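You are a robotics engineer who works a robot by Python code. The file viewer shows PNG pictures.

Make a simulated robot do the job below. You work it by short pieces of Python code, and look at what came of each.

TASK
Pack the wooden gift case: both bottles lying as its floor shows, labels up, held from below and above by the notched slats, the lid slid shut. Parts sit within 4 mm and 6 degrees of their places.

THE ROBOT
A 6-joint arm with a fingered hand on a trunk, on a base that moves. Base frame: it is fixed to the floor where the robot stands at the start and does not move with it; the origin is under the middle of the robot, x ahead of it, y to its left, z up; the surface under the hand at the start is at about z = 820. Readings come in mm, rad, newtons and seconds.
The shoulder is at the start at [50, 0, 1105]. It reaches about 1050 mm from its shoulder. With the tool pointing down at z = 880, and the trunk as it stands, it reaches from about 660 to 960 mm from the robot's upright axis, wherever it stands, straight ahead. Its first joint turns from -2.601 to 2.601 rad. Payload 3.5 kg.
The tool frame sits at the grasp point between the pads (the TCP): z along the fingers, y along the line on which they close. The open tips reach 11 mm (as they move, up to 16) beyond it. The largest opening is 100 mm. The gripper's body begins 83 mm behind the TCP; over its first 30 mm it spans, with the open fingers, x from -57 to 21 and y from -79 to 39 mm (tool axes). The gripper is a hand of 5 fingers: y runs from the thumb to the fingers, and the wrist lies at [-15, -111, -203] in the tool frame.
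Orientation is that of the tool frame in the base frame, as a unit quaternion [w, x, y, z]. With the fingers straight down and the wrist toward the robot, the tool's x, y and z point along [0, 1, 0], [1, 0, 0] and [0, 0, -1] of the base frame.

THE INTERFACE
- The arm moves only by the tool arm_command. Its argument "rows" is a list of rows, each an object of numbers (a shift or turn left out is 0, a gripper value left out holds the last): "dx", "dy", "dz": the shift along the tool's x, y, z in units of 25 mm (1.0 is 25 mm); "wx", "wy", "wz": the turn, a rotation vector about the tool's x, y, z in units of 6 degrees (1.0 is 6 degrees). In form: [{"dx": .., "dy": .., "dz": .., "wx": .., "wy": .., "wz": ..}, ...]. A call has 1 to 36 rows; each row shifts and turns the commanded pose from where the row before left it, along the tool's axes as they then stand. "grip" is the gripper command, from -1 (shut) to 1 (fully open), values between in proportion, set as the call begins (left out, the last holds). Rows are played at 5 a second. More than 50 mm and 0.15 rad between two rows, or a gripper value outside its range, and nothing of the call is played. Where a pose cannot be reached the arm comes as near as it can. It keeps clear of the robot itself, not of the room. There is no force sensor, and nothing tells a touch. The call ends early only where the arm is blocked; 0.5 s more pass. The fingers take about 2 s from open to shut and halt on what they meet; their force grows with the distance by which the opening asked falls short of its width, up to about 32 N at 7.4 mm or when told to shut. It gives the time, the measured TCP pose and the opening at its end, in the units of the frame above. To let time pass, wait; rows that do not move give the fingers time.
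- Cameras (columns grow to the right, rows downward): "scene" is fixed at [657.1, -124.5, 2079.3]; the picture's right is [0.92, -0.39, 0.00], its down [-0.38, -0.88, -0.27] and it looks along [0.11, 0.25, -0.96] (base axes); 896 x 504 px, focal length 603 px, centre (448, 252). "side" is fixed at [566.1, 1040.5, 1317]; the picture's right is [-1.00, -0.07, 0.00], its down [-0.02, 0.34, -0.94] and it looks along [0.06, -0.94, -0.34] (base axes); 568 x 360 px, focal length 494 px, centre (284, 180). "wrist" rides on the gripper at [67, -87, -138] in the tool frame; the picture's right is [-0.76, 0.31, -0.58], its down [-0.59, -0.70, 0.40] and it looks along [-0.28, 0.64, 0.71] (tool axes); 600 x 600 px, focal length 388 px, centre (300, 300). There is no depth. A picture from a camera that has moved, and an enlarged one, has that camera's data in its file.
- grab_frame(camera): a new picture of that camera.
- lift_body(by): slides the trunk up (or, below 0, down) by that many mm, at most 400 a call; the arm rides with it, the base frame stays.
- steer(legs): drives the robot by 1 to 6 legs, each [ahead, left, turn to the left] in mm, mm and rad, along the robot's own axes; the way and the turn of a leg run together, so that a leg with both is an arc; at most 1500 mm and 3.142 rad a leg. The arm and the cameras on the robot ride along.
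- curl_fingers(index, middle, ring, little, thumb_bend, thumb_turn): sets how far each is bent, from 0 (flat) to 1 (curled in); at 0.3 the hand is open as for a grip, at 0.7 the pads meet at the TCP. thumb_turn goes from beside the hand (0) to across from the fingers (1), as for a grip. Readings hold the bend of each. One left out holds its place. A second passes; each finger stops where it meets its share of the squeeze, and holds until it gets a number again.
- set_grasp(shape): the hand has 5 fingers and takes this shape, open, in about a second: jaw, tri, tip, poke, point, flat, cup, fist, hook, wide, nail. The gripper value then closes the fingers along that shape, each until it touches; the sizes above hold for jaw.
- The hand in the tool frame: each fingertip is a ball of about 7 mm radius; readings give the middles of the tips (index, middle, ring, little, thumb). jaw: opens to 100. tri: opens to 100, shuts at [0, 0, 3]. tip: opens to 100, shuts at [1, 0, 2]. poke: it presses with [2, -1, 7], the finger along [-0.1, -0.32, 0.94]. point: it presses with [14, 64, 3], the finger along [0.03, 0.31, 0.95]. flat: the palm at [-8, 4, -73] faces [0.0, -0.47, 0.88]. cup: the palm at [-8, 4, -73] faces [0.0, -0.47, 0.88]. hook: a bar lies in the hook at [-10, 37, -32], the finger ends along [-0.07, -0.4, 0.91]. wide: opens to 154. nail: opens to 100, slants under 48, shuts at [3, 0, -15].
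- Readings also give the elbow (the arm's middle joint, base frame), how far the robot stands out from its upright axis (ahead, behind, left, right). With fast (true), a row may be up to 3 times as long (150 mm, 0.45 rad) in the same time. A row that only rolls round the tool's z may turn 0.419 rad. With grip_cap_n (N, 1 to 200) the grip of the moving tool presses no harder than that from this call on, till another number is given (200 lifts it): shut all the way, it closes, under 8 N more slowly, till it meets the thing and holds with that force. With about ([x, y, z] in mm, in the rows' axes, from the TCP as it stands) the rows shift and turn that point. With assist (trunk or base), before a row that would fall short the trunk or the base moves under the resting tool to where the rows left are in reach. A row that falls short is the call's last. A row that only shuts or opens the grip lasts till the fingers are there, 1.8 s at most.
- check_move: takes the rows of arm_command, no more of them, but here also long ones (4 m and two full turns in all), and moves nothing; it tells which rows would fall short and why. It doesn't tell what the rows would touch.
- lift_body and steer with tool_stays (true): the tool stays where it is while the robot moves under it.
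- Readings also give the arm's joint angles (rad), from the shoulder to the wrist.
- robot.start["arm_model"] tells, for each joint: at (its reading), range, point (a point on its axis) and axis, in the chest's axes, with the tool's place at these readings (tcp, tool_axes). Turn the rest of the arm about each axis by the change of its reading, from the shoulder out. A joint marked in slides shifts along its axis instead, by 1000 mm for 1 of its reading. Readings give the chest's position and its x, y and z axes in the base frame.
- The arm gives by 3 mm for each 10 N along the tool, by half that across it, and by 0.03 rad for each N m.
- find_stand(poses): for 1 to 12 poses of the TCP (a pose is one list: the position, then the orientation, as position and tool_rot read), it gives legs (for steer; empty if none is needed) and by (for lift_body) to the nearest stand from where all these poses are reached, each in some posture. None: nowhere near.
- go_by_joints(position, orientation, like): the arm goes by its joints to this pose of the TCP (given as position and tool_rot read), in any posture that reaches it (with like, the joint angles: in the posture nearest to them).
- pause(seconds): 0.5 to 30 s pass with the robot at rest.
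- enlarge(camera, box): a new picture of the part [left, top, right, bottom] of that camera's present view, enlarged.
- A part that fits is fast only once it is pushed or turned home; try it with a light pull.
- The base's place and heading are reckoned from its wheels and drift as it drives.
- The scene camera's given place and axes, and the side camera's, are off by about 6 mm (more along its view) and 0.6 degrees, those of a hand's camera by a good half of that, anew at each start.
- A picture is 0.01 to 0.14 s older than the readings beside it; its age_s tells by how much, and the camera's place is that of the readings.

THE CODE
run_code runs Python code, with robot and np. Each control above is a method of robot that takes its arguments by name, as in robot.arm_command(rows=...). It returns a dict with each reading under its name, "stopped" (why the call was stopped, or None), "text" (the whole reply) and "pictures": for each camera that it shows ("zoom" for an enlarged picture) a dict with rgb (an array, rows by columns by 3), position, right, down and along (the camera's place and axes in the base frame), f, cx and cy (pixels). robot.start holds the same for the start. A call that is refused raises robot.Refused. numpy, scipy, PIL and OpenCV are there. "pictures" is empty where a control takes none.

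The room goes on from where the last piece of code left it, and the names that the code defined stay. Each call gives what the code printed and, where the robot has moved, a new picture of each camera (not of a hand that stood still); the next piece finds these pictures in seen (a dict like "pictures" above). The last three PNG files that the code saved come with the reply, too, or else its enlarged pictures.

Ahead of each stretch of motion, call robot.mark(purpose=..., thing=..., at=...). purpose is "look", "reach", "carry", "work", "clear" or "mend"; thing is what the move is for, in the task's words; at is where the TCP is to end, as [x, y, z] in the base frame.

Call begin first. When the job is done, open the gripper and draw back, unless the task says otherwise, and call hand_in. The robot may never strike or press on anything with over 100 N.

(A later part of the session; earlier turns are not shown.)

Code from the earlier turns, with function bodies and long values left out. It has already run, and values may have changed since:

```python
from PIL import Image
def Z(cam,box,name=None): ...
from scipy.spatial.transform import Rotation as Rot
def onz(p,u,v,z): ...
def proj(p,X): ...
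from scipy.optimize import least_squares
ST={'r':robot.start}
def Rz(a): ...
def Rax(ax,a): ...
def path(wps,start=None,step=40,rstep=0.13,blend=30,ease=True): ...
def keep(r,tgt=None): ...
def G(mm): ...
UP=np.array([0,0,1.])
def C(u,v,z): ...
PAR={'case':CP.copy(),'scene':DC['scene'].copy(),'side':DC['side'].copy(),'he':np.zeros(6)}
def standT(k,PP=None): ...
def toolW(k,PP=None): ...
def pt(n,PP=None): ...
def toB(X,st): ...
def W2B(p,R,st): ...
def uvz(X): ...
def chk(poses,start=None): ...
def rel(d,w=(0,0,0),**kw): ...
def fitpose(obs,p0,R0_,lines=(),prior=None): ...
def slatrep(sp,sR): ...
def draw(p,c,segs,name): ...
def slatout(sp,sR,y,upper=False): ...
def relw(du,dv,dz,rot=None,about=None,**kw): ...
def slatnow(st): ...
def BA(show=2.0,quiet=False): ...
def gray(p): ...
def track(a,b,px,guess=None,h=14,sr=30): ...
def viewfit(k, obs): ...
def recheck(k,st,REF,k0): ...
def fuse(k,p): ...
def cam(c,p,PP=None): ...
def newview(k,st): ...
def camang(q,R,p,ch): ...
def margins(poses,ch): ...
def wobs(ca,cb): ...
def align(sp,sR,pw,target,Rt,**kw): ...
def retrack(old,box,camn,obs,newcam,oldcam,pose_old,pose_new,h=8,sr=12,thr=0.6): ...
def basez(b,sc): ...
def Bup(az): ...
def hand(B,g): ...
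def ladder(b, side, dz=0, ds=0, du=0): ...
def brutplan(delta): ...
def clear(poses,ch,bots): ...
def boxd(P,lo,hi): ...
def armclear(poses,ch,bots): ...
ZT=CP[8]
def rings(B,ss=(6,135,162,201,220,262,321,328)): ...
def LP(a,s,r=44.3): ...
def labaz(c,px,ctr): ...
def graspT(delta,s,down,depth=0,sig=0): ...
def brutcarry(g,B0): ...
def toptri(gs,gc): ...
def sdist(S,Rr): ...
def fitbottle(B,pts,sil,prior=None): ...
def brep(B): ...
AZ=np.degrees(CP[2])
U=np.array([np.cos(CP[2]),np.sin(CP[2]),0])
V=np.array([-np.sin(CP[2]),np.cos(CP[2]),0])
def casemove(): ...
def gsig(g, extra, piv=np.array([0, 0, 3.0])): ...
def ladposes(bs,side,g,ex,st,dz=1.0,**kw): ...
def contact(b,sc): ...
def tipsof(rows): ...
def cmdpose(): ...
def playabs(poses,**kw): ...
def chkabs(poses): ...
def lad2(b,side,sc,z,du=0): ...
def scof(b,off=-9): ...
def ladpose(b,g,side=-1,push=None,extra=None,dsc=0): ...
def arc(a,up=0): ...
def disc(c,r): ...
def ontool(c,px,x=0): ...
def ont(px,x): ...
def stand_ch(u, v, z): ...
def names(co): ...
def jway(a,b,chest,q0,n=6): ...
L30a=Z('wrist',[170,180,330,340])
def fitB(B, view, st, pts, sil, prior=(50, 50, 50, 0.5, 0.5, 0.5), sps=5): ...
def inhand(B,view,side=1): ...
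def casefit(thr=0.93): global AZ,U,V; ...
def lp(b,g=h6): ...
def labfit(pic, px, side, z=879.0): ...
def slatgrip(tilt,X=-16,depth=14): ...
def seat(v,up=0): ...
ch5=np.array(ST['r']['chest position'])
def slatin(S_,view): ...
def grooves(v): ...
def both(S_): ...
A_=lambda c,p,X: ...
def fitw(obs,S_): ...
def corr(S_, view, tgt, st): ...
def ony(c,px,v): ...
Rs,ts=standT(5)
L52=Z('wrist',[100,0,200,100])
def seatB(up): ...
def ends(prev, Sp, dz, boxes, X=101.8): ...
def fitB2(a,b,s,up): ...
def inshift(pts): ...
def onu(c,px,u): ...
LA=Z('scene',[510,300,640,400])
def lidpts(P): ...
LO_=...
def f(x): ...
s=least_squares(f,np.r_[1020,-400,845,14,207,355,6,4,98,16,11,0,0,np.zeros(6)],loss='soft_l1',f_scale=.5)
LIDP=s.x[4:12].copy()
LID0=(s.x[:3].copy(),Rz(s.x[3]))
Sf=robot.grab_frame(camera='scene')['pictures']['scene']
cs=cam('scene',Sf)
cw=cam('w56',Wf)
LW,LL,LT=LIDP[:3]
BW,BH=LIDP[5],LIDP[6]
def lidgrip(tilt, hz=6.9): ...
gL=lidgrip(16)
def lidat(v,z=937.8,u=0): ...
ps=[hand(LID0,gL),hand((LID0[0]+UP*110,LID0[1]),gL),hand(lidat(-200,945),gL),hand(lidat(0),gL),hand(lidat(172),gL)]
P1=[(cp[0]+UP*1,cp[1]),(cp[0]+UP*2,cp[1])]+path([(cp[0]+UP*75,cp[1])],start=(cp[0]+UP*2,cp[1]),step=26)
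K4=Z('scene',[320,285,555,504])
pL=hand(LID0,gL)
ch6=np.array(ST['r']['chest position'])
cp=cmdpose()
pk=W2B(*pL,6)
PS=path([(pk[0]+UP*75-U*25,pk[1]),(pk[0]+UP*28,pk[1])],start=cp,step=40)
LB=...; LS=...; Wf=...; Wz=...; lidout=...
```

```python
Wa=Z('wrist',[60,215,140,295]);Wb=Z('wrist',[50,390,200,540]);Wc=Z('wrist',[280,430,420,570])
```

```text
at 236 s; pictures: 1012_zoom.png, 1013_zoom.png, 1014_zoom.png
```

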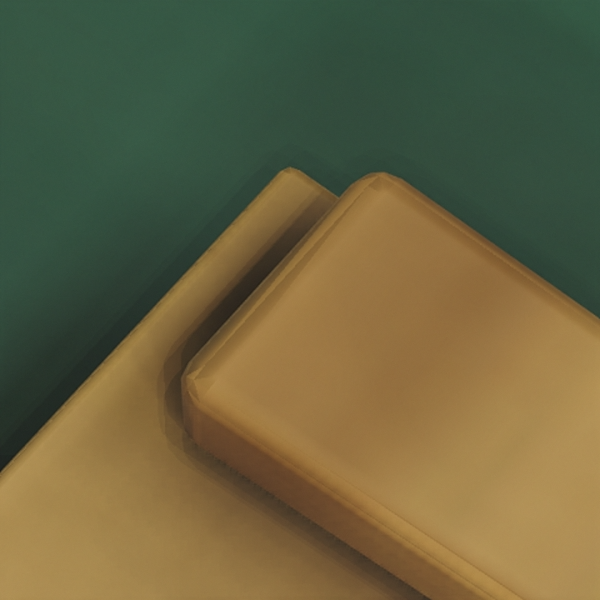

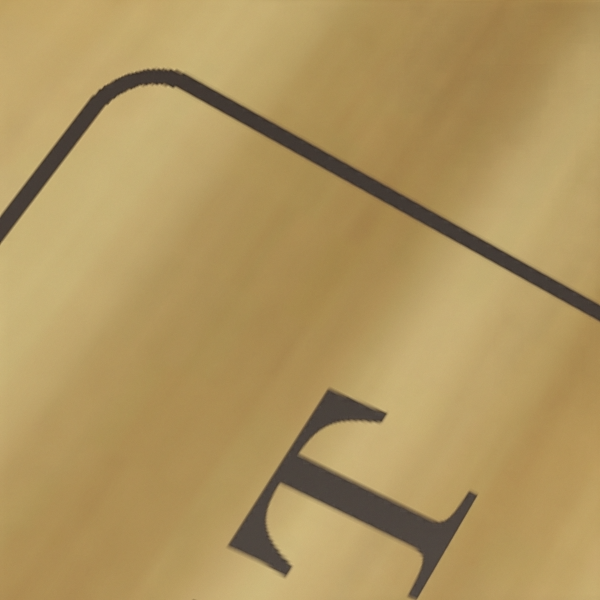

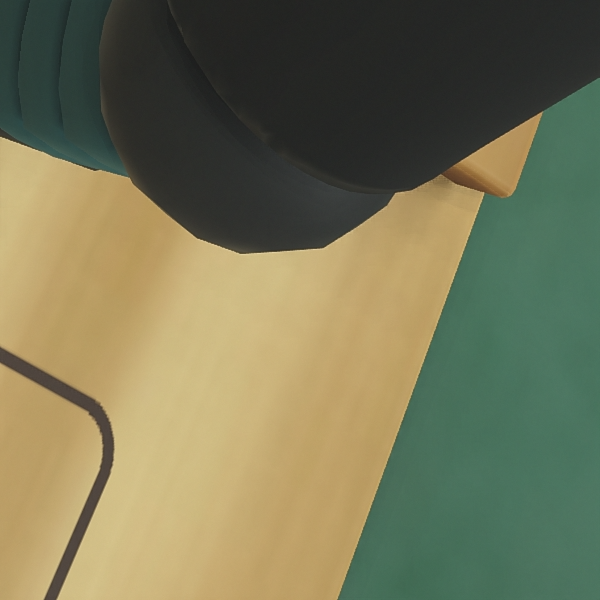

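```python
LBo=LO_[1][1];cb=cam('scene',LBo)
def lw(p): return LID0[0]+LID0[1]@np.array(p,float)
pairs=[(Wb,(138,79),(413,111)),(Wc,(106,433),(131,351)),(Wb,(329,389),(297,143)),(Wb,(229,546),(263,101)),(Wb,(477,494),(247,167))]
obs=[(p,np.array(a,float),onz(cb,*b,LID0[0][2])) for p,a,b in pairs]+[(Wa,np.array([290,165.]),lw((LW/2,0,0)))]
def f(x):
    PP=dict(PAR);PP['nw57']=x;r=[(proj(cam('w57',p,PP),X)-px)*np.linalg.norm(X-p['position'])/p['f'] for p,px,X in obs]
    c=cam('w57',Wc,PP);a,b=proj(c,lw((-LW/2,20,0))),proj(c,lw((-LW/2,90,0)));t=(b-a)/np.linalg.norm(b-a)
    r+=[[(t[0]*(q[1]-a[1])-t[1]*(q[0]-a[0]))*0.18] for q in [(484,195),(338,600)]]
    return np.concatenate(r+[x[:3]/[6,6,2],x[3:]/0.012])
s=least_squares(f,np.zeros(6),x_scale=[1,1,1,.002,.002,.002]);print(s.fun,s.x[:3],np.degrees(s.x[3:]));PAR['nw57']=s.x
wa=cam('w57',Wa);wc=cam('w57',Wc)
tolid=lambda X:np.round(LID0[1].T@(X-LID0[0]),1)
for h in (10.6,12): print(h,[tolid(onz(wa,*p,848+h)) for p in [(378,168),(183,383),(600,324),(510,600)]],tolid(onz(wc,513,200,848+h)))
print('foot',[tolid(onz(wa,*p,848)) for p in [(188,442),(405,600)]])
pw,Rw=toolW('w57');ft=np.array(ST['r']['fingertips']);print('tips in lid frame',[tolid(pw+Rw@ft[i]) for i in(0,1,4)])
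ls=cam('side',LS);print('side: pred tips',[proj(ls,pw+Rw@ft[i]) for i in(0,1,4)],'pred batten',proj(ls,lw((0,BW,0))),proj(ls,lw((0,BW,BH))),proj(ls,lw((0,0,BH))))
Zs=Z('side',[160,140,190,170]);zs=cam('side',Zs)
circ=[np.array([pw+Rw@ft[i]+7*(np.cos(t)*zs['right']+np.sin(t)*zs['down']) for t in np.linspace(0,6.3,30)]) for i in(0,1,4)]
draw(Zs,zs,circ+lidout(LID0),'a.png')
```

```text
[-1.2  0.1 -1.3  0.7  2.1 -0.6  2.1 -0.5 -1.5  0.4 -0.8 -0.1  0.4 -0.  -0.4  0.1 -0.4 -0.4 -0.   0.3] [-2.5  0.4 -0.7] [-0.3 -0.   0.2]
10.6 [array([97. , -0.2, 10.6]), array([96.8, 16.5, 10.6]), array([82.1, -0.4, 10.6]), array([76.1, 16.3, 10.6])] [-98.   14.9  10.6]
12 [array([96.7,  0.2, 12. ]), array([96.6, 16.8, 12. ]), array([82. ,  0.1, 12. ]), array([76. , 16.6, 12. ])] [-96.8  15.2  12. ]
foot [array([96.2, 17. ,  0. ]), array([81.3, 17.6,  0. ])]
tips in lid frame [array([  6.8, -12.5,  21. ]), array([ -9.8, -12.1,  20.5]), array([-1.1, 32.1, 34.9])]
side: pred tips [array([246. , 226.4]), array([276.1, 226.3]), array([254.4, 224.8])] pred batten [258.6 277.1] [257.1 259. ] [258.7 250.1]
at 236 s; pictures: a.png
```

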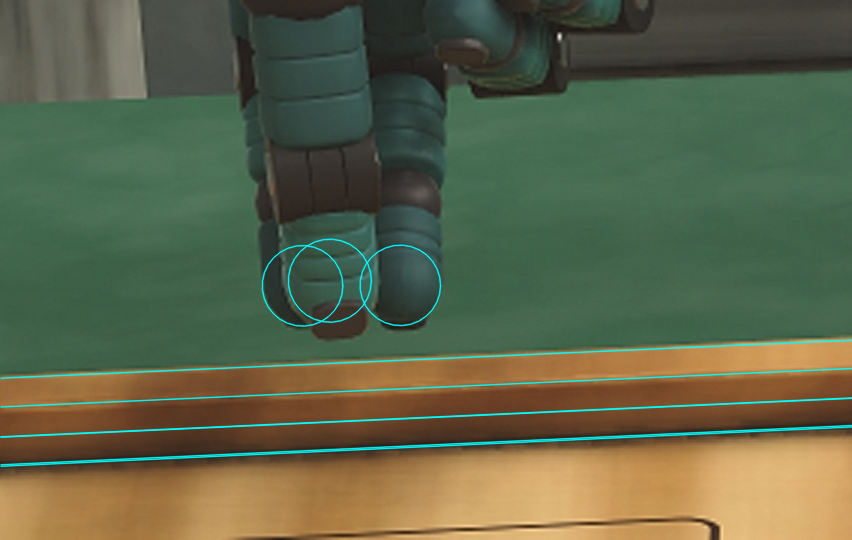

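```python
PAR['st6']=PAR['st6']+np.r_[PAR['nw57'][:2],0];PAR['nw57'][:2]=0
def lidgrip(tilt,hz):
    t=np.radians(tilt);x=np.array([1,0,0.]);y=np.array([0,-np.cos(t),-np.sin(t)]);R=np.array([x,y,np.cross(x,y)]).T
    return np.array([0,17+5.5,hz])-R@[0,-15.8,3.0],R
gL=lidgrip(21,9.0)
for nm,P in [('thumb',(0,-15.8,3)),('index',(8.5,14.2,2.8)),('mid',(-8.5,14.2,3.8)),('open thumb',(0.7,-24,2.3)),('open mid',(-8,22.4,4))]: print(nm,gL[0]+gL[1]@np.array(P))
pk=W2B(*hand(LID0,gL),6);cp=cmdpose()
PS=path([(pk[0]+UP*2.5,pk[1])],start=cp,step=10,rstep=0.04)
if chkabs(PS):
    r=playabs(PS);newview('w58',6)
    pw,Rw=toolW('w58');ft=np.array(r['fingertips']);print('tips in lid frame',[tolid(pw+Rw@ft[i]) for i in(0,1,4)])
    Zs=Z('side',[160,146,190,176]);zs=cam('side',Zs)
    circ=[np.array([pw+Rw@ft[i]+7*(np.cos(t)*zs['right']+np.sin(t)*zs['down']) for t in np.linspace(0,6.3,30)]) for i in(0,1,4)]
    draw(Zs,zs,circ+lidout(LID0),'a.png')
    Wf=Z('wrist',[70,170,430,530]);draw(Wf,cam('w58',Wf),lidout(LID0),'b.png')
```

```text
thumb [ 0.  22.5  9. ]
index [ 8.5 -5.6 -1.6]
mid [-8.5 -5.2 -2.5]
open thumb [ 0.7 29.9 12.6]
open mid [ -8.  -12.8  -5.6]
check: every row is in reach
fingertips at the last pose, as now bent (base frame): [[1032.0, -412.0, 845.0], [1016.0, -416.0, 845.0], [996.0, -400.0, 901.0], [988.0, -404.0, 908.0], [1014.0, -371.0, 863.0]]
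t=237.5 pos [1017.7 -395.3  856.8] gap 31.4 stopped None err [-1.2 -0.6  0.2] roterr(deg) [0.03, -0.17, 0.14]
  q [-0.171, 1.552, 0.0, 0.305, -0.278, -1.536, 1.522] chest [172.5, -508.9, 1100.3]
tips in lid frame [array([  7.2, -13.7,  -3.2]), array([ -9.4, -13.2,  -3.8]), array([-0.6, 29.5, 14.6])]
at 237 s; pictures: scene, wrist, side, a.png, b.png
```

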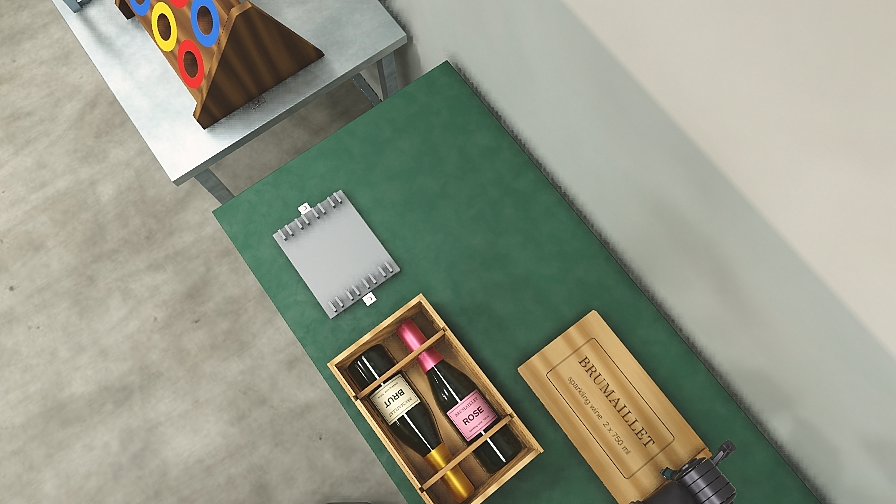

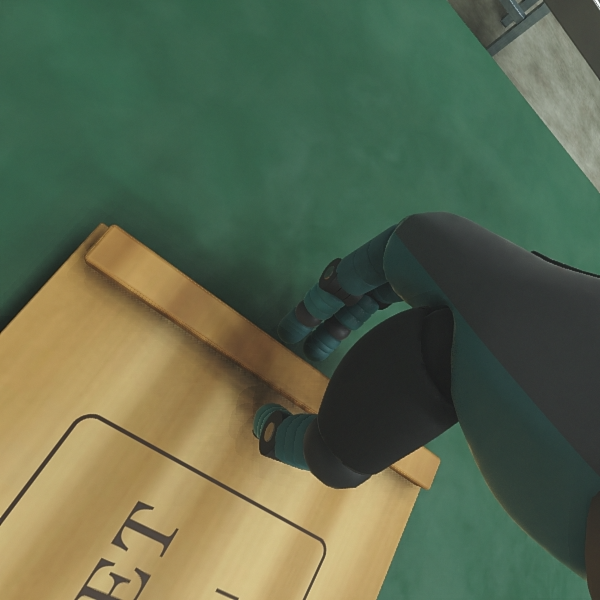

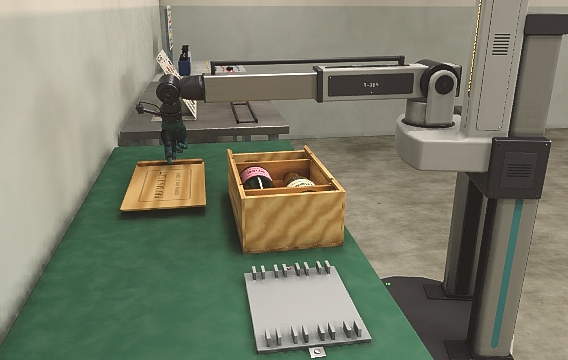

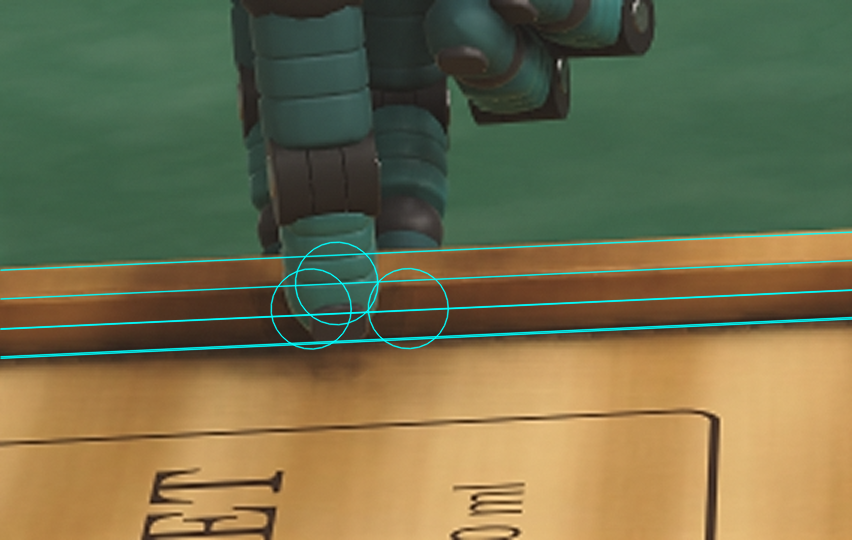

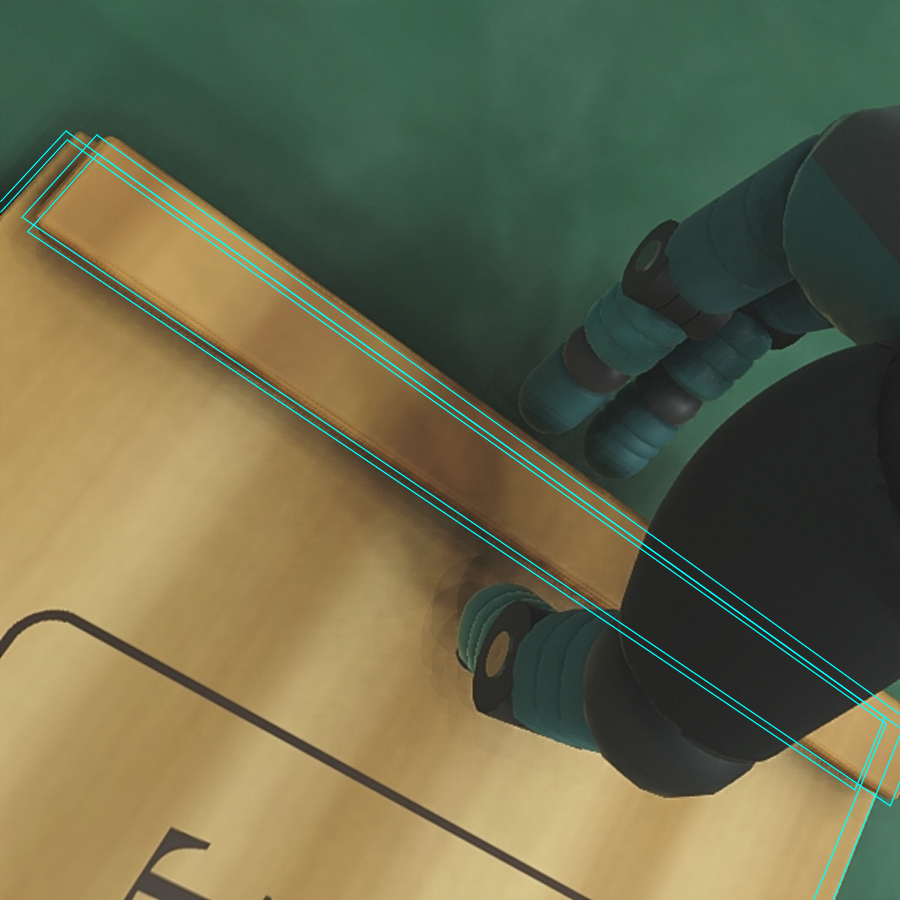

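```python
cp=cmdpose()
r=playabs([(cp[0]-UP*1.9,cp[1])])
r=keep(robot.arm_command(rows=[{}],grip=-1,grip_cap_n=200));print(r['fingertips'],r['bend'])
newview('w59',6)
def lidlook(view,box=[160,146,190,176]):
    global Zs,LS,Wz
    pw,Rw=toolW(view);ft=np.array(ST['r']['fingertips'])
    Zs=Z('side',box);Wz=Z('wrist',[220,280,370,430]);LS=Z('side',[112,130,215,222])
lidlook('w59')
```

```text
t=238.0 pos [1019.1 -395.2  854.7] gap 31.4 stopped None err [-0.1 -0.8 -0.2] roterr(deg) [0.02, -0.16, 0.15]
  q [-0.171, 1.55, 0.0, 0.307, -0.278, -1.532, 1.524] chest [172.5, -508.8, 1100.3]
t=239.1 pos [1019.  -395.4  854.7] gap 19.0 stopped None
  q [-0.171, 1.55, 0.0, 0.307, -0.279, -1.532, 1.524] chest [172.5, -508.9, 1100.2]
[[8.5, 16.1, 4.7], [-8.1, 18.2, 4.3], [-24.3, -15.5, -40.1], [-32.5, -16.5, -49.2], [0.2, -18.9, 3.0]] [0.63, 0.61, 0.93, 0.96, 0.63, 1.0]
at 239 s; pictures: scene, wrist, side, 1040_zoom.png, 1041_zoom.png, 1042_zoom.png
```

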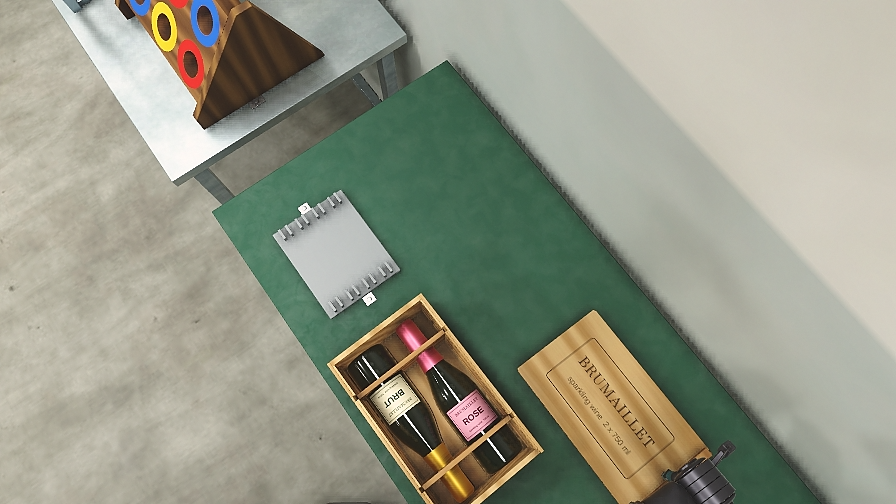

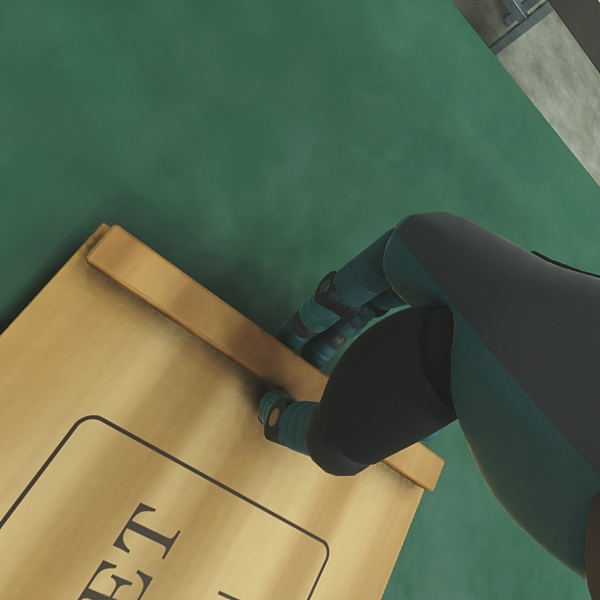

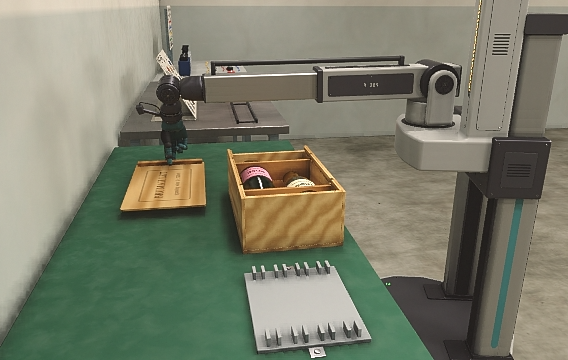

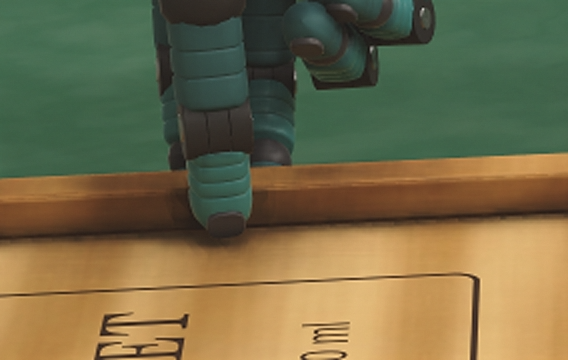

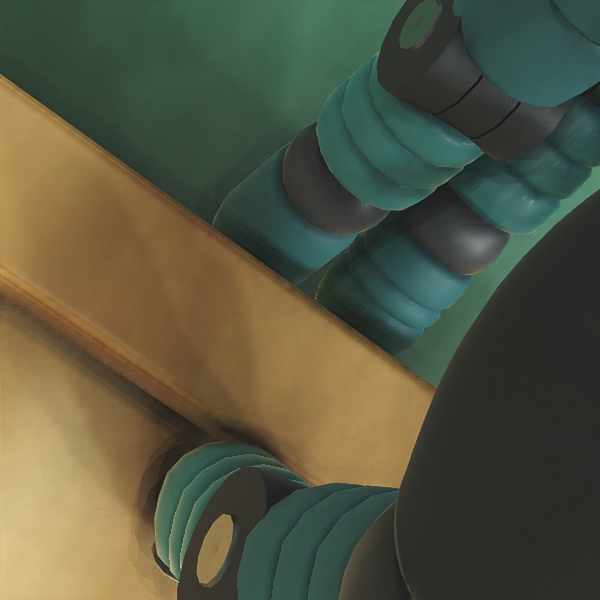

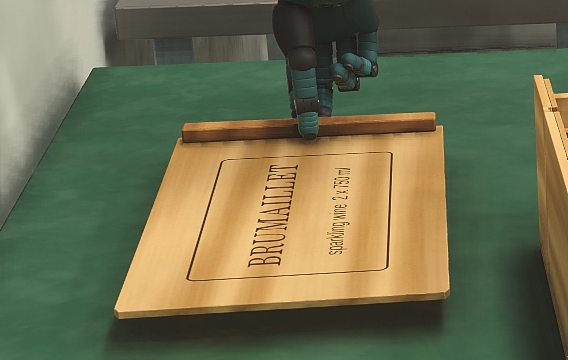

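```python
cp=cmdpose();robot.mark(purpose='carry',thing='lid',at=[float(x) for x in W2B(*hand(lidat(-176),gL),6)[0]])
r=playabs([cp]*5);print(r['fingertips'],r['bend'])
if r['finger_gap']>11:
    r=playabs([(cp[0]+UP*h,cp[1]) for h in (1.5,4,7,10)]);print(r['fingertips'],r['bend'])
newview('w60',6);lidlook('w60',[160,143,190,173])
```

```text
t=240.6 pos [1019.  -395.1  854.4] gap 12.3 stopped None err [-0.2 -0.5 -0.8] roterr(deg) [-0.32, -0.33, 0.23]
  q [-0.175, 1.55, 0.0, 0.305, -0.284, -1.531, 1.525] chest [172.5, -508.8, 1100.3]
[[6.2, 14.9, 3.0], [-9.3, 13.0, 3.0], [-22.8, -19.8, -54.1], [-30.6, -17.6, -61.8], [-0.1, -13.6, 3.1]] [0.66, 0.66, 1.0, 1.0, 0.65, 1.0]
t=241.9 pos [1019.1 -395.4  865.2] gap 11.5 stopped None err [-0.1 -0.8  0. ] roterr(deg) [-0.57, -0.12, 0.16]
  q [-0.173, 1.564, 0.0, 0.307, -0.288, -1.546, 1.522] chest [174.4, -508.1, 1100.3]
[[6.3, 12.7, 2.9], [-4.7, 12.9, 3.3], [-22.7, -20.3, -54.2], [-32.2, -17.0, -62.3], [0.0, -14.9, 2.4]] [0.67, 0.65, 1.0, 1.0, 0.65, 1.0]
at 242 s; pictures: scene, wrist, side, 1056_zoom.png, 1057_zoom.png, 1058_zoom.png
```

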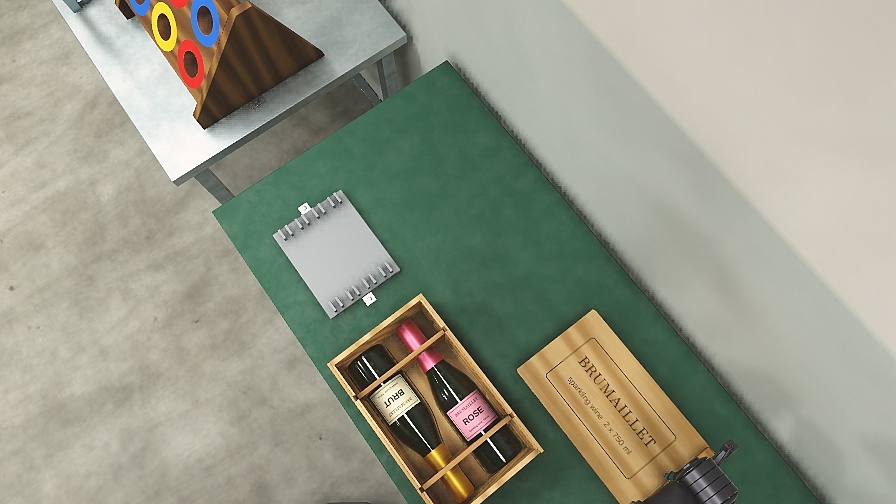

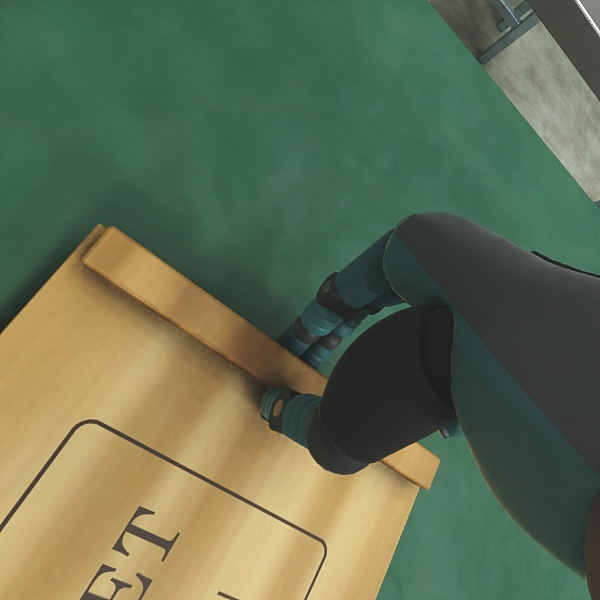

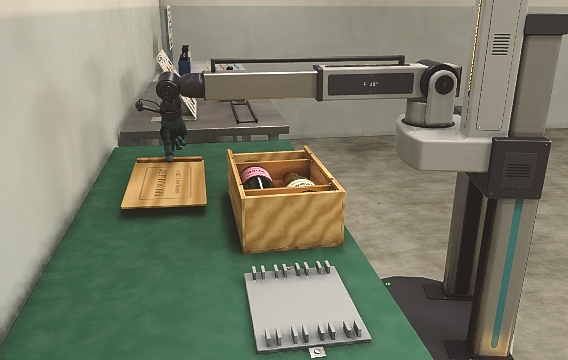

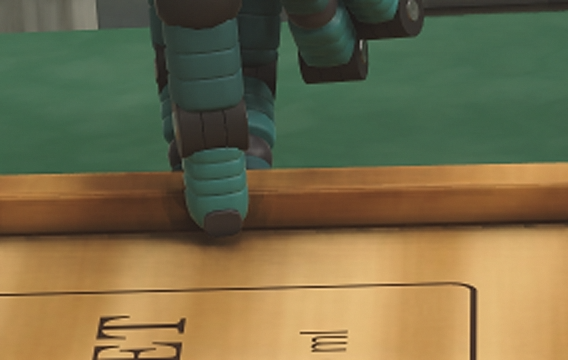

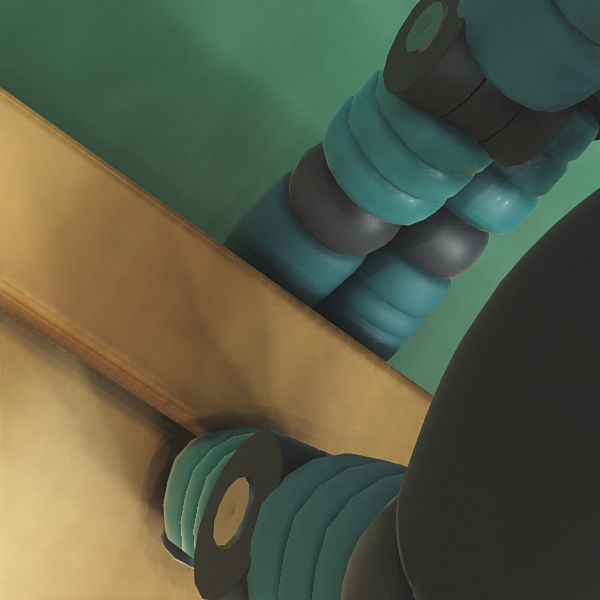

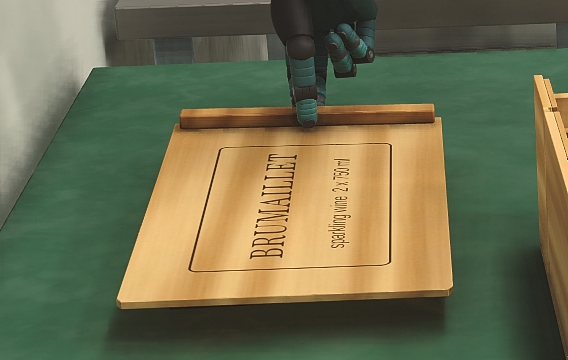

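```python
cp=cmdpose();Wref=robot.grab_frame(camera='wrist')['pictures']['wrist']
r=playabs([(cp[0]+UP*h,cp[1]) for h in (2,7,12,16,18)]);print(r['fingertips'],r['bend'])
newview('w61',6);LP_=[(103,226),(89,422),(325,545),(146,510),(432,487)];inshift(LP_)
lidlook('w61',[160,137,190,167])
```

```text
t=243.4 pos [1019.3 -394.3  882.3] gap 10.9 stopped None err [-0.   0.7 -1.2] roterr(deg) [-0.1, -0.29, 0.11]
  q [-0.171, 1.585, 0.0, 0.305, -0.279, -1.564, 1.515] chest [174.4, -508.1, 1100.3]
[[11.3, 11.9, 2.9], [-6.6, 13.6, 3.1], [-22.7, -20.3, -54.2], [-32.2, -17.0, -62.3], [-1.0, -15.5, 2.8]] [0.66, 0.65, 1.0, 1.0, 0.65, 1.0]
in-hand shift [([-13.1, 13.2], 0.97), ([4.4, 17.2], 0.99), ([10.3, -6.4], 0.99), ([10.6, 11.2], 0.97), ([2.8, -13.9], 0.99)]
at 243 s; pictures: scene, wrist, side, 1070_zoom.png, 1071_zoom.png, 1072_zoom.png
```

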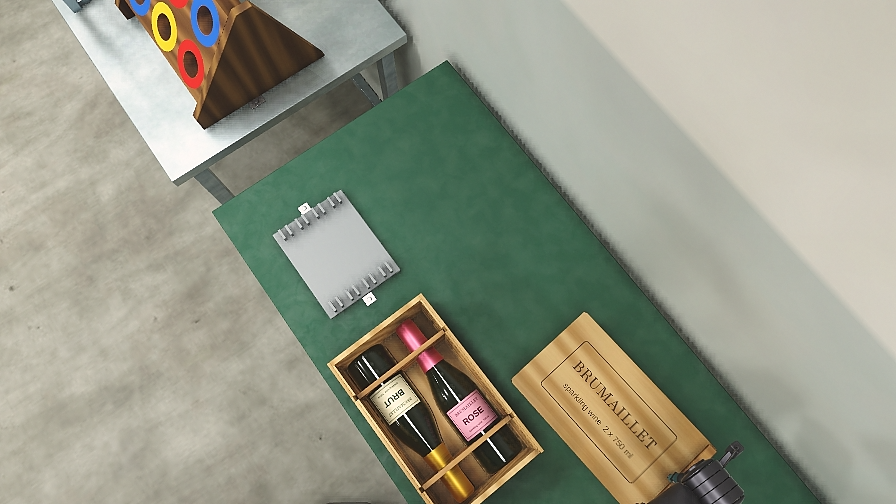

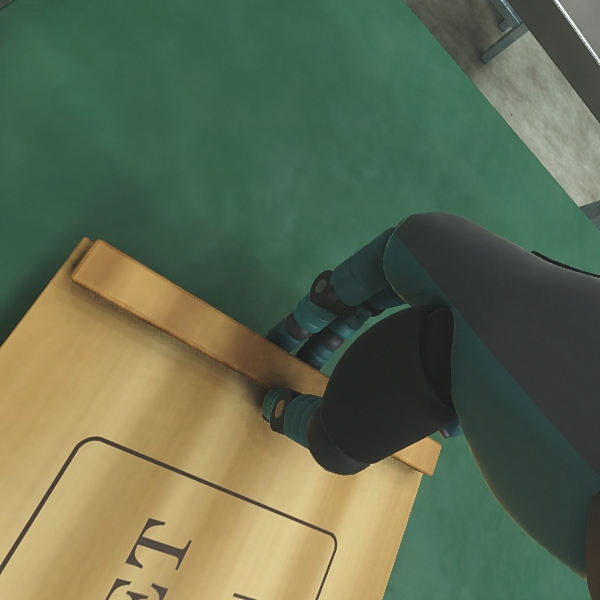

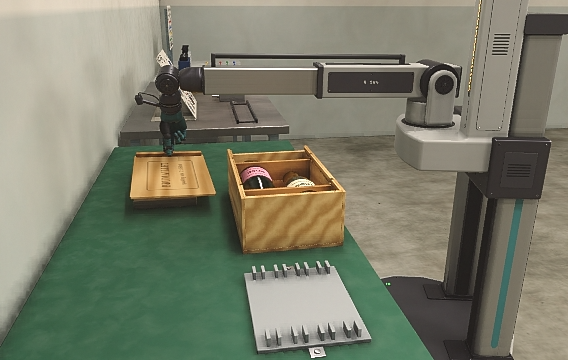

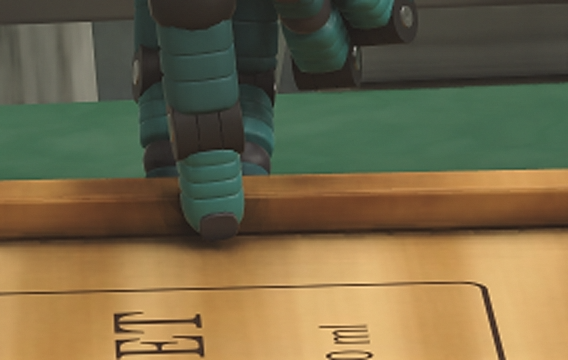

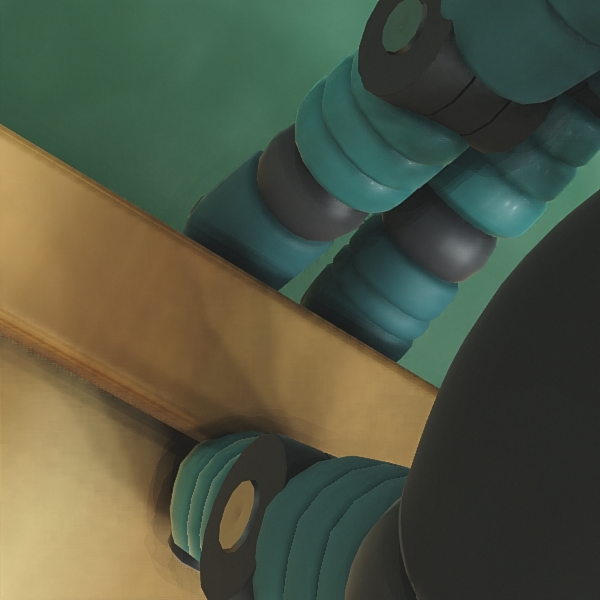

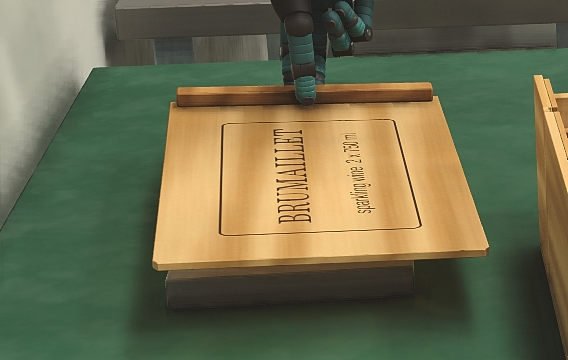

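```python
Wref=seen['wrist'];inshift([(90,240),(93,439),(335,538),(156,521),(434,473)])
LA=Z('scene',[500,300,640,410]);LS=Z('side',[112,130,225,222])
```

```text
in-hand shift [([0.1, 0.0], 1.0), ([0.1, 0.0], 1.0), ([0.0, 0.0], 1.0), ([0.0, 0.0], 1.0), ([0.0, -0.0], 1.0)]
at 243 s; pictures: 1075_zoom.png, 1076_zoom.png
```

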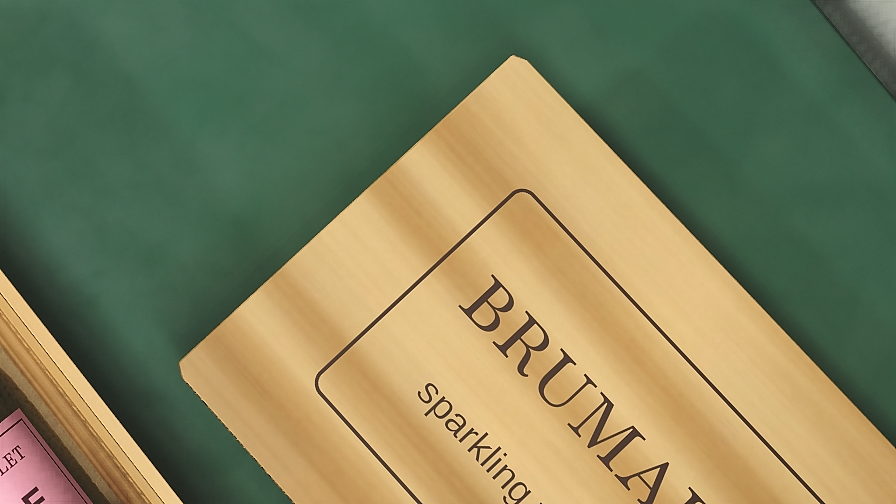

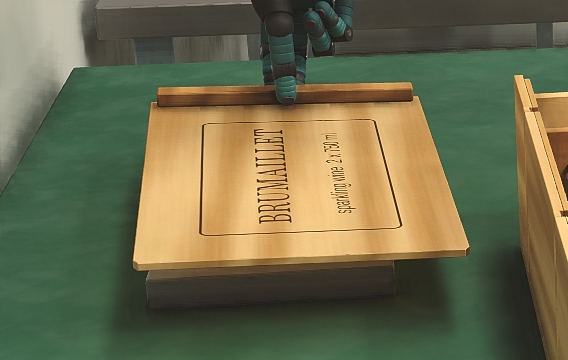

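```python
DL=lidpts(LIDP)
def lidfit(sets,L_):
    obs=[A_(cam(n,p),px,DL[k] if isinstance(k,str) else k) for n,p,d in sets for k,px in d.items()]
    L1=fitw(obs,L_);R=Rz(-AZ)@L1[1]
    print('trail',uvz(L1[0]),'lead -u',uvz(L1[0]+L1[1]@DL['lm']),'lead +u',uvz(L1[0]+L1[1]@DL['lp']),'yaw %.2f pitch %.2f roll %.2f'%(np.degrees(np.arctan2(-R[0,1],R[1,1])),np.degrees(np.arcsin(R[2,1])),np.degrees(np.arcsin(R[2,0]))));return L1
L1=lidfit([('scene',LA,dict(lp=(514,55),lps=(527,59),lm=(179,362),lms=(183,378))),('side',LS,dict(lp=(137,264),lps=(133,261),lm=(466,249),lms=(470,245),tm=(419,96),tp=(151,102),bpi=(157,95),bmi=(413,89)))],(LID0[0]+UP*28,LID0[1]))
pw,Rw=toolW('w61');gL1=(L1[1].T@(pw-L1[0]),L1[1].T@Rw);ft=np.array(ST['r']['fingertips']);print([np.round(gL1[0]+gL1[1]@ft[i],1) for i in(0,1,4)])
```

```text
res mm [ 0.3  0.8 -0.6 -0.7  1.3  0.4 -0.6 -1.7  1.  -0.7  0.1  0.2 -0.6 -0.3 -0.2  1.  -0.6 -0.2  0.2  0.3  0.6 -0.1 -0.2 -0.1]
trail [ 274.9 -397.   874.7] lead -u [154.  -51.2 871.5] lead +u [352.7 -39.  880.3] yaw 3.51 pitch 0.19 roll 2.55
[array([ 9.4, -5.5, -0.3]), array([-8.6, -5.6, -0.4]), array([-0.4, 21. ,  9.9])]
at 243 s; pictures: none, as the robot has not moved
```

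```python
cp=cmdpose();Rs,ts=standT(6);Ub=Rs.T@U;Vb=Rs.T@V
def lidmid(u,v,z,f):
    Rm=Rot.from_matrix([L1[1],Rz(AZ)]).mean([1-f+1e-6,f+1e-6]).as_matrix();return W2B(*hand((C(u,v-LL,z),Rm),gL1),6)
wps=[lidmid(270,-100,900,.3),lidmid(245,-190,928,.7),lidmid(190,-222,942,1),lidmid(40,-215,944,1),lidmid(0,-200,943,1)]
PS=path(wps,start=cp,step=24,blend=25)
print(len(PS),margins(PS,ch6)[:,0].max(),margins(PS,ch6)[:,0].min())
cl=[]
for p,R in PS:
    Lx=(Rs@(p-R@gL1[1].T@gL1[0])+ts,Rs@R@gL1[1].T);q=uvz(Lx[0]+Lx[1]@[-LW/2,LL,0]);cl.append(np.hypot(max(q[0]-110,0),max(-182-q[1],0)))
print('clearance',np.round(cl))
if chkabs(PS):
    Wref=robot.grab_frame(camera='wrist')['pictures']['wrist']
    r=playabs(PS);print(r['fingertips']);newview('w62',6);inshift([(90,240),(93,439),(335,538),(156,521),(434,473)])
    Zs=Z('side',[255,110,295,145]);LA=Z('scene',[470,424,570,504]);LS=Z('side',[215,105,325,185])
```

```text
19 791.6738333640051 570.0341688524741
clearance [41. 41. 41. 38. 34. 30. 24. 22. 30. 37. 39. 38. 37. 35. 34. 32. 27. 21. 18.]
check: every row is in reach
fingertips at the last pose, as now bent (base frame): [[806.0, -623.0, 942.0], [789.0, -628.0, 942.0], [774.0, -619.0, 1009.0], [766.0, -626.0, 1016.0], [791.0, -600.0, 952.0]]
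t=248.3 pos [ 795.  -615.9  949.5] gap 10.1 stopped None err [ 1.  -1.  -0.5] roterr(deg) [-0.39, -0.15, -0.15]
  q [0.14, 1.709, 0.0, 0.089, -0.291, -1.651, 1.229] chest [173.0, -509.2, 1100.5]
[[7.0, 13.8, 2.6], [-8.0, 13.6, 2.7], [-22.7, -20.3, -54.2], [-32.2, -17.0, -62.3], [-1.5, -13.9, 2.8]]
in-hand shift [([23.9, -16.8], 0.94), ([-4.8, -25.0], 0.96), ([-12.2, 12.2], 0.99), ([-14.0, -16.0], 0.96), ([-16.0, -3.3], 0.87)]
at 248 s; pictures: scene, wrist, side, 1091_zoom.png, 1092_zoom.png, 1093_zoom.png
```

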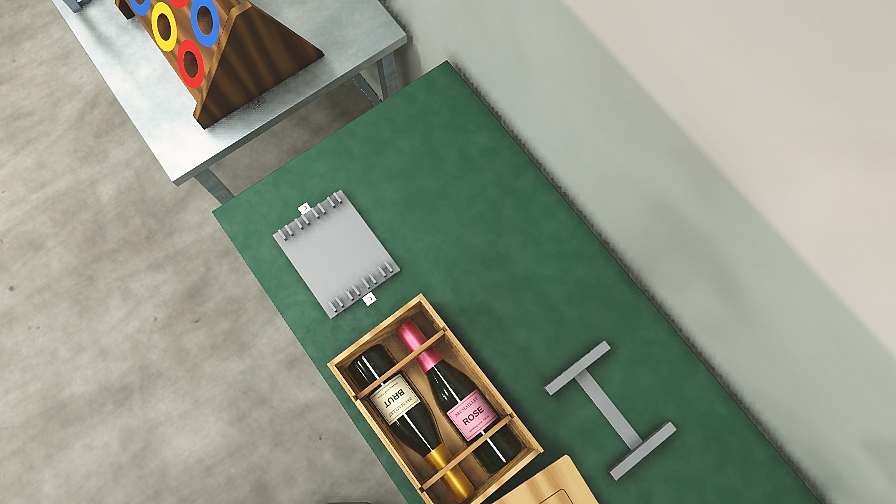

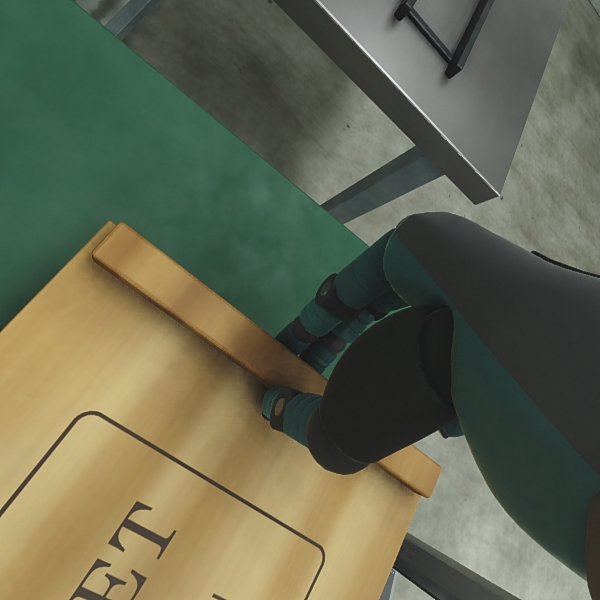

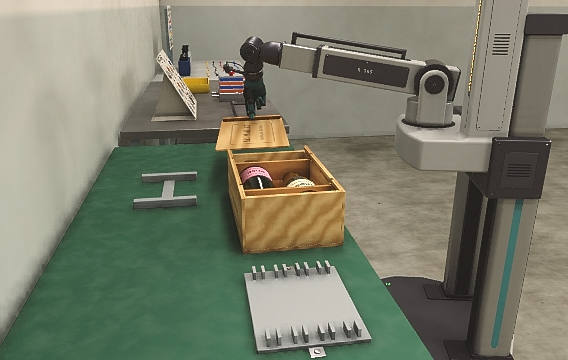

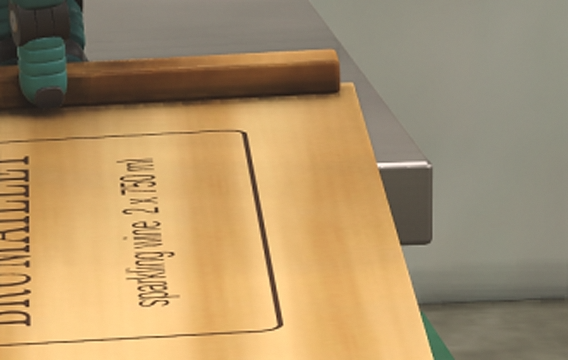

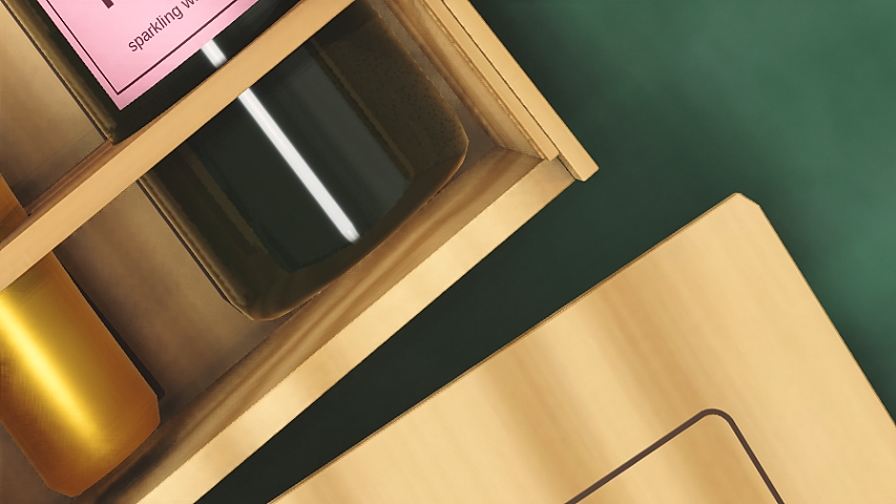

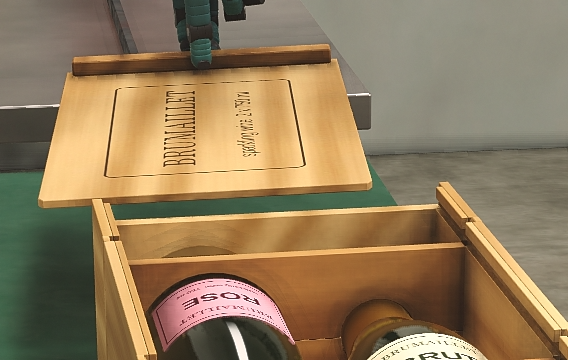

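```python
LA=Z('scene',[470,424,570,504]);LS=Z('side',[215,105,325,185])
from PIL import Image
Image.fromarray(robot.grab_frame(camera='scene')['pictures']['scene']['rgb']).save('s.png')
Image.fromarray(LA['rgb']).save('la.png');Image.fromarray(LS['rgb']).save('ls.png')
print(LA['rgb'].shape,LS['rgb'].shape)
```

```text
(504, 896, 3) (360, 568, 3)
at 248 s; pictures: s.png, la.png, ls.png
```

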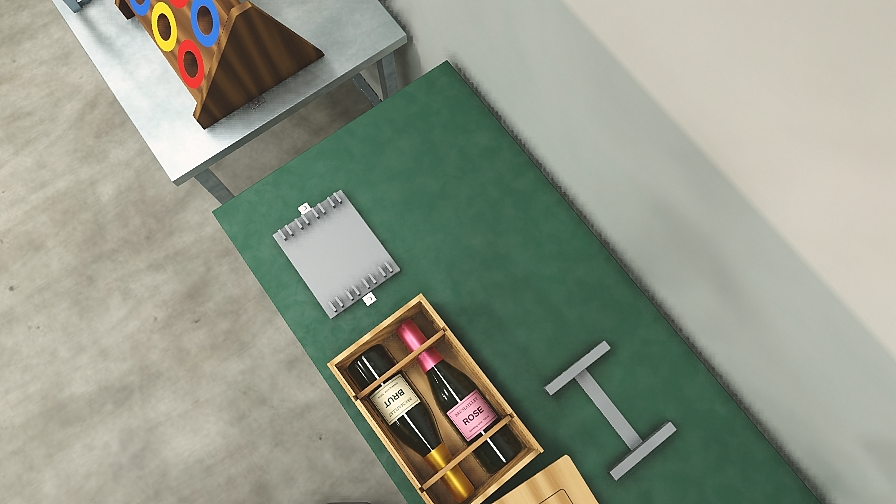

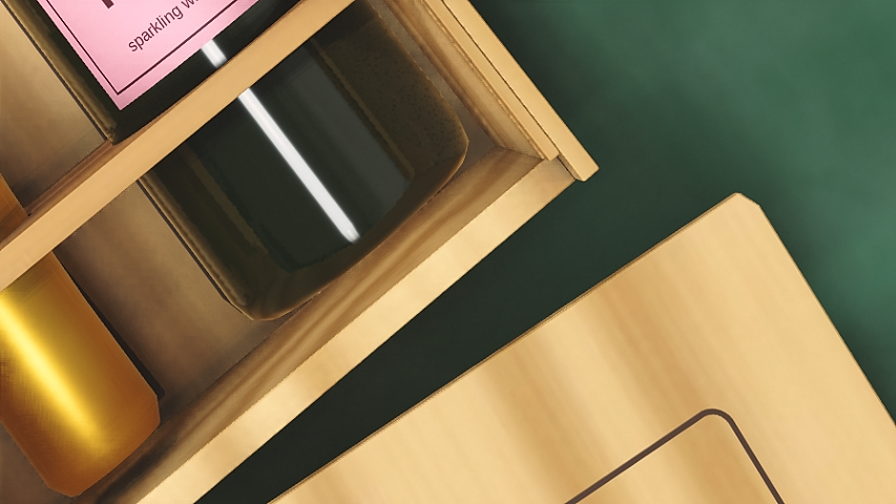

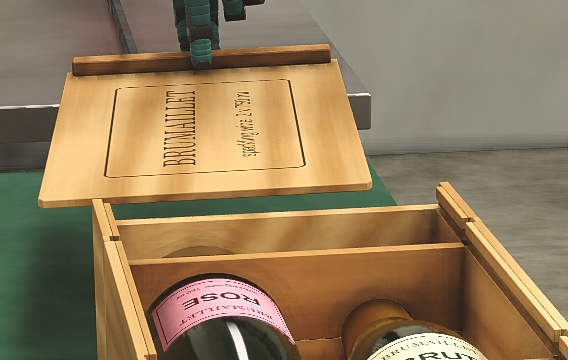

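```python
Lg=(C(0,-200-LL,943),Rz(AZ-6))
L2=lidfit([('scene',LA,dict(lp=(737,193),lps=(759,205))),('side',LS,dict(lp=(42,201),lps=(38,197),lm=(368,184),lms=(372,180),tm=(336,59),tp=(68,72),bpi=(73,63),bmi=(331,50)))],Lg)
draw(LA,cam('scene',LA),lidout(L2),'a.png');draw(LS,cam('side',LS),lidout(L2),'b.png')
Wn=robot.grab_frame(camera='wrist')['pictures']['wrist'];draw(Wn,cam('w62',Wn),lidout(L2),'c.png')
pw,Rw=toolW('w62');print(uvz(pw)); g=(L2[1].T@(pw-L2[0]),L2[1].T@Rw);print(g,gL1)
```

```text
res mm [ 0.9  0.9 -0.9 -1.5  0.7 -0.9 -0.   0.8 -0.6 -0.7  0.   0.7  1.  -0.1 -0.3  0.1  0.1 -0.1 -0.4  0.2]
trail [  -3.6 -552.1  942.2] lead -u [ -60.3 -190.1  946.4] lead +u [ 137.4 -213.9  938.9] yaw -6.86 pitch 0.06 roll -2.17
[   0.3 -548.7  949.1]
(array([3.1, 3.8, 7. ]), array([[ 1. ,  0. , -0. ],
       [ 0. , -0.9,  0.3],
       [ 0. , -0.3, -0.9]])) (array([-0.7,  5.5,  7. ]), array([[ 1. , -0.1, -0. ],
       [-0.1, -0.9,  0.4],
       [-0. , -0.3, -0.9]]))
at 248 s; pictures: a.png, b.png, c.png
```

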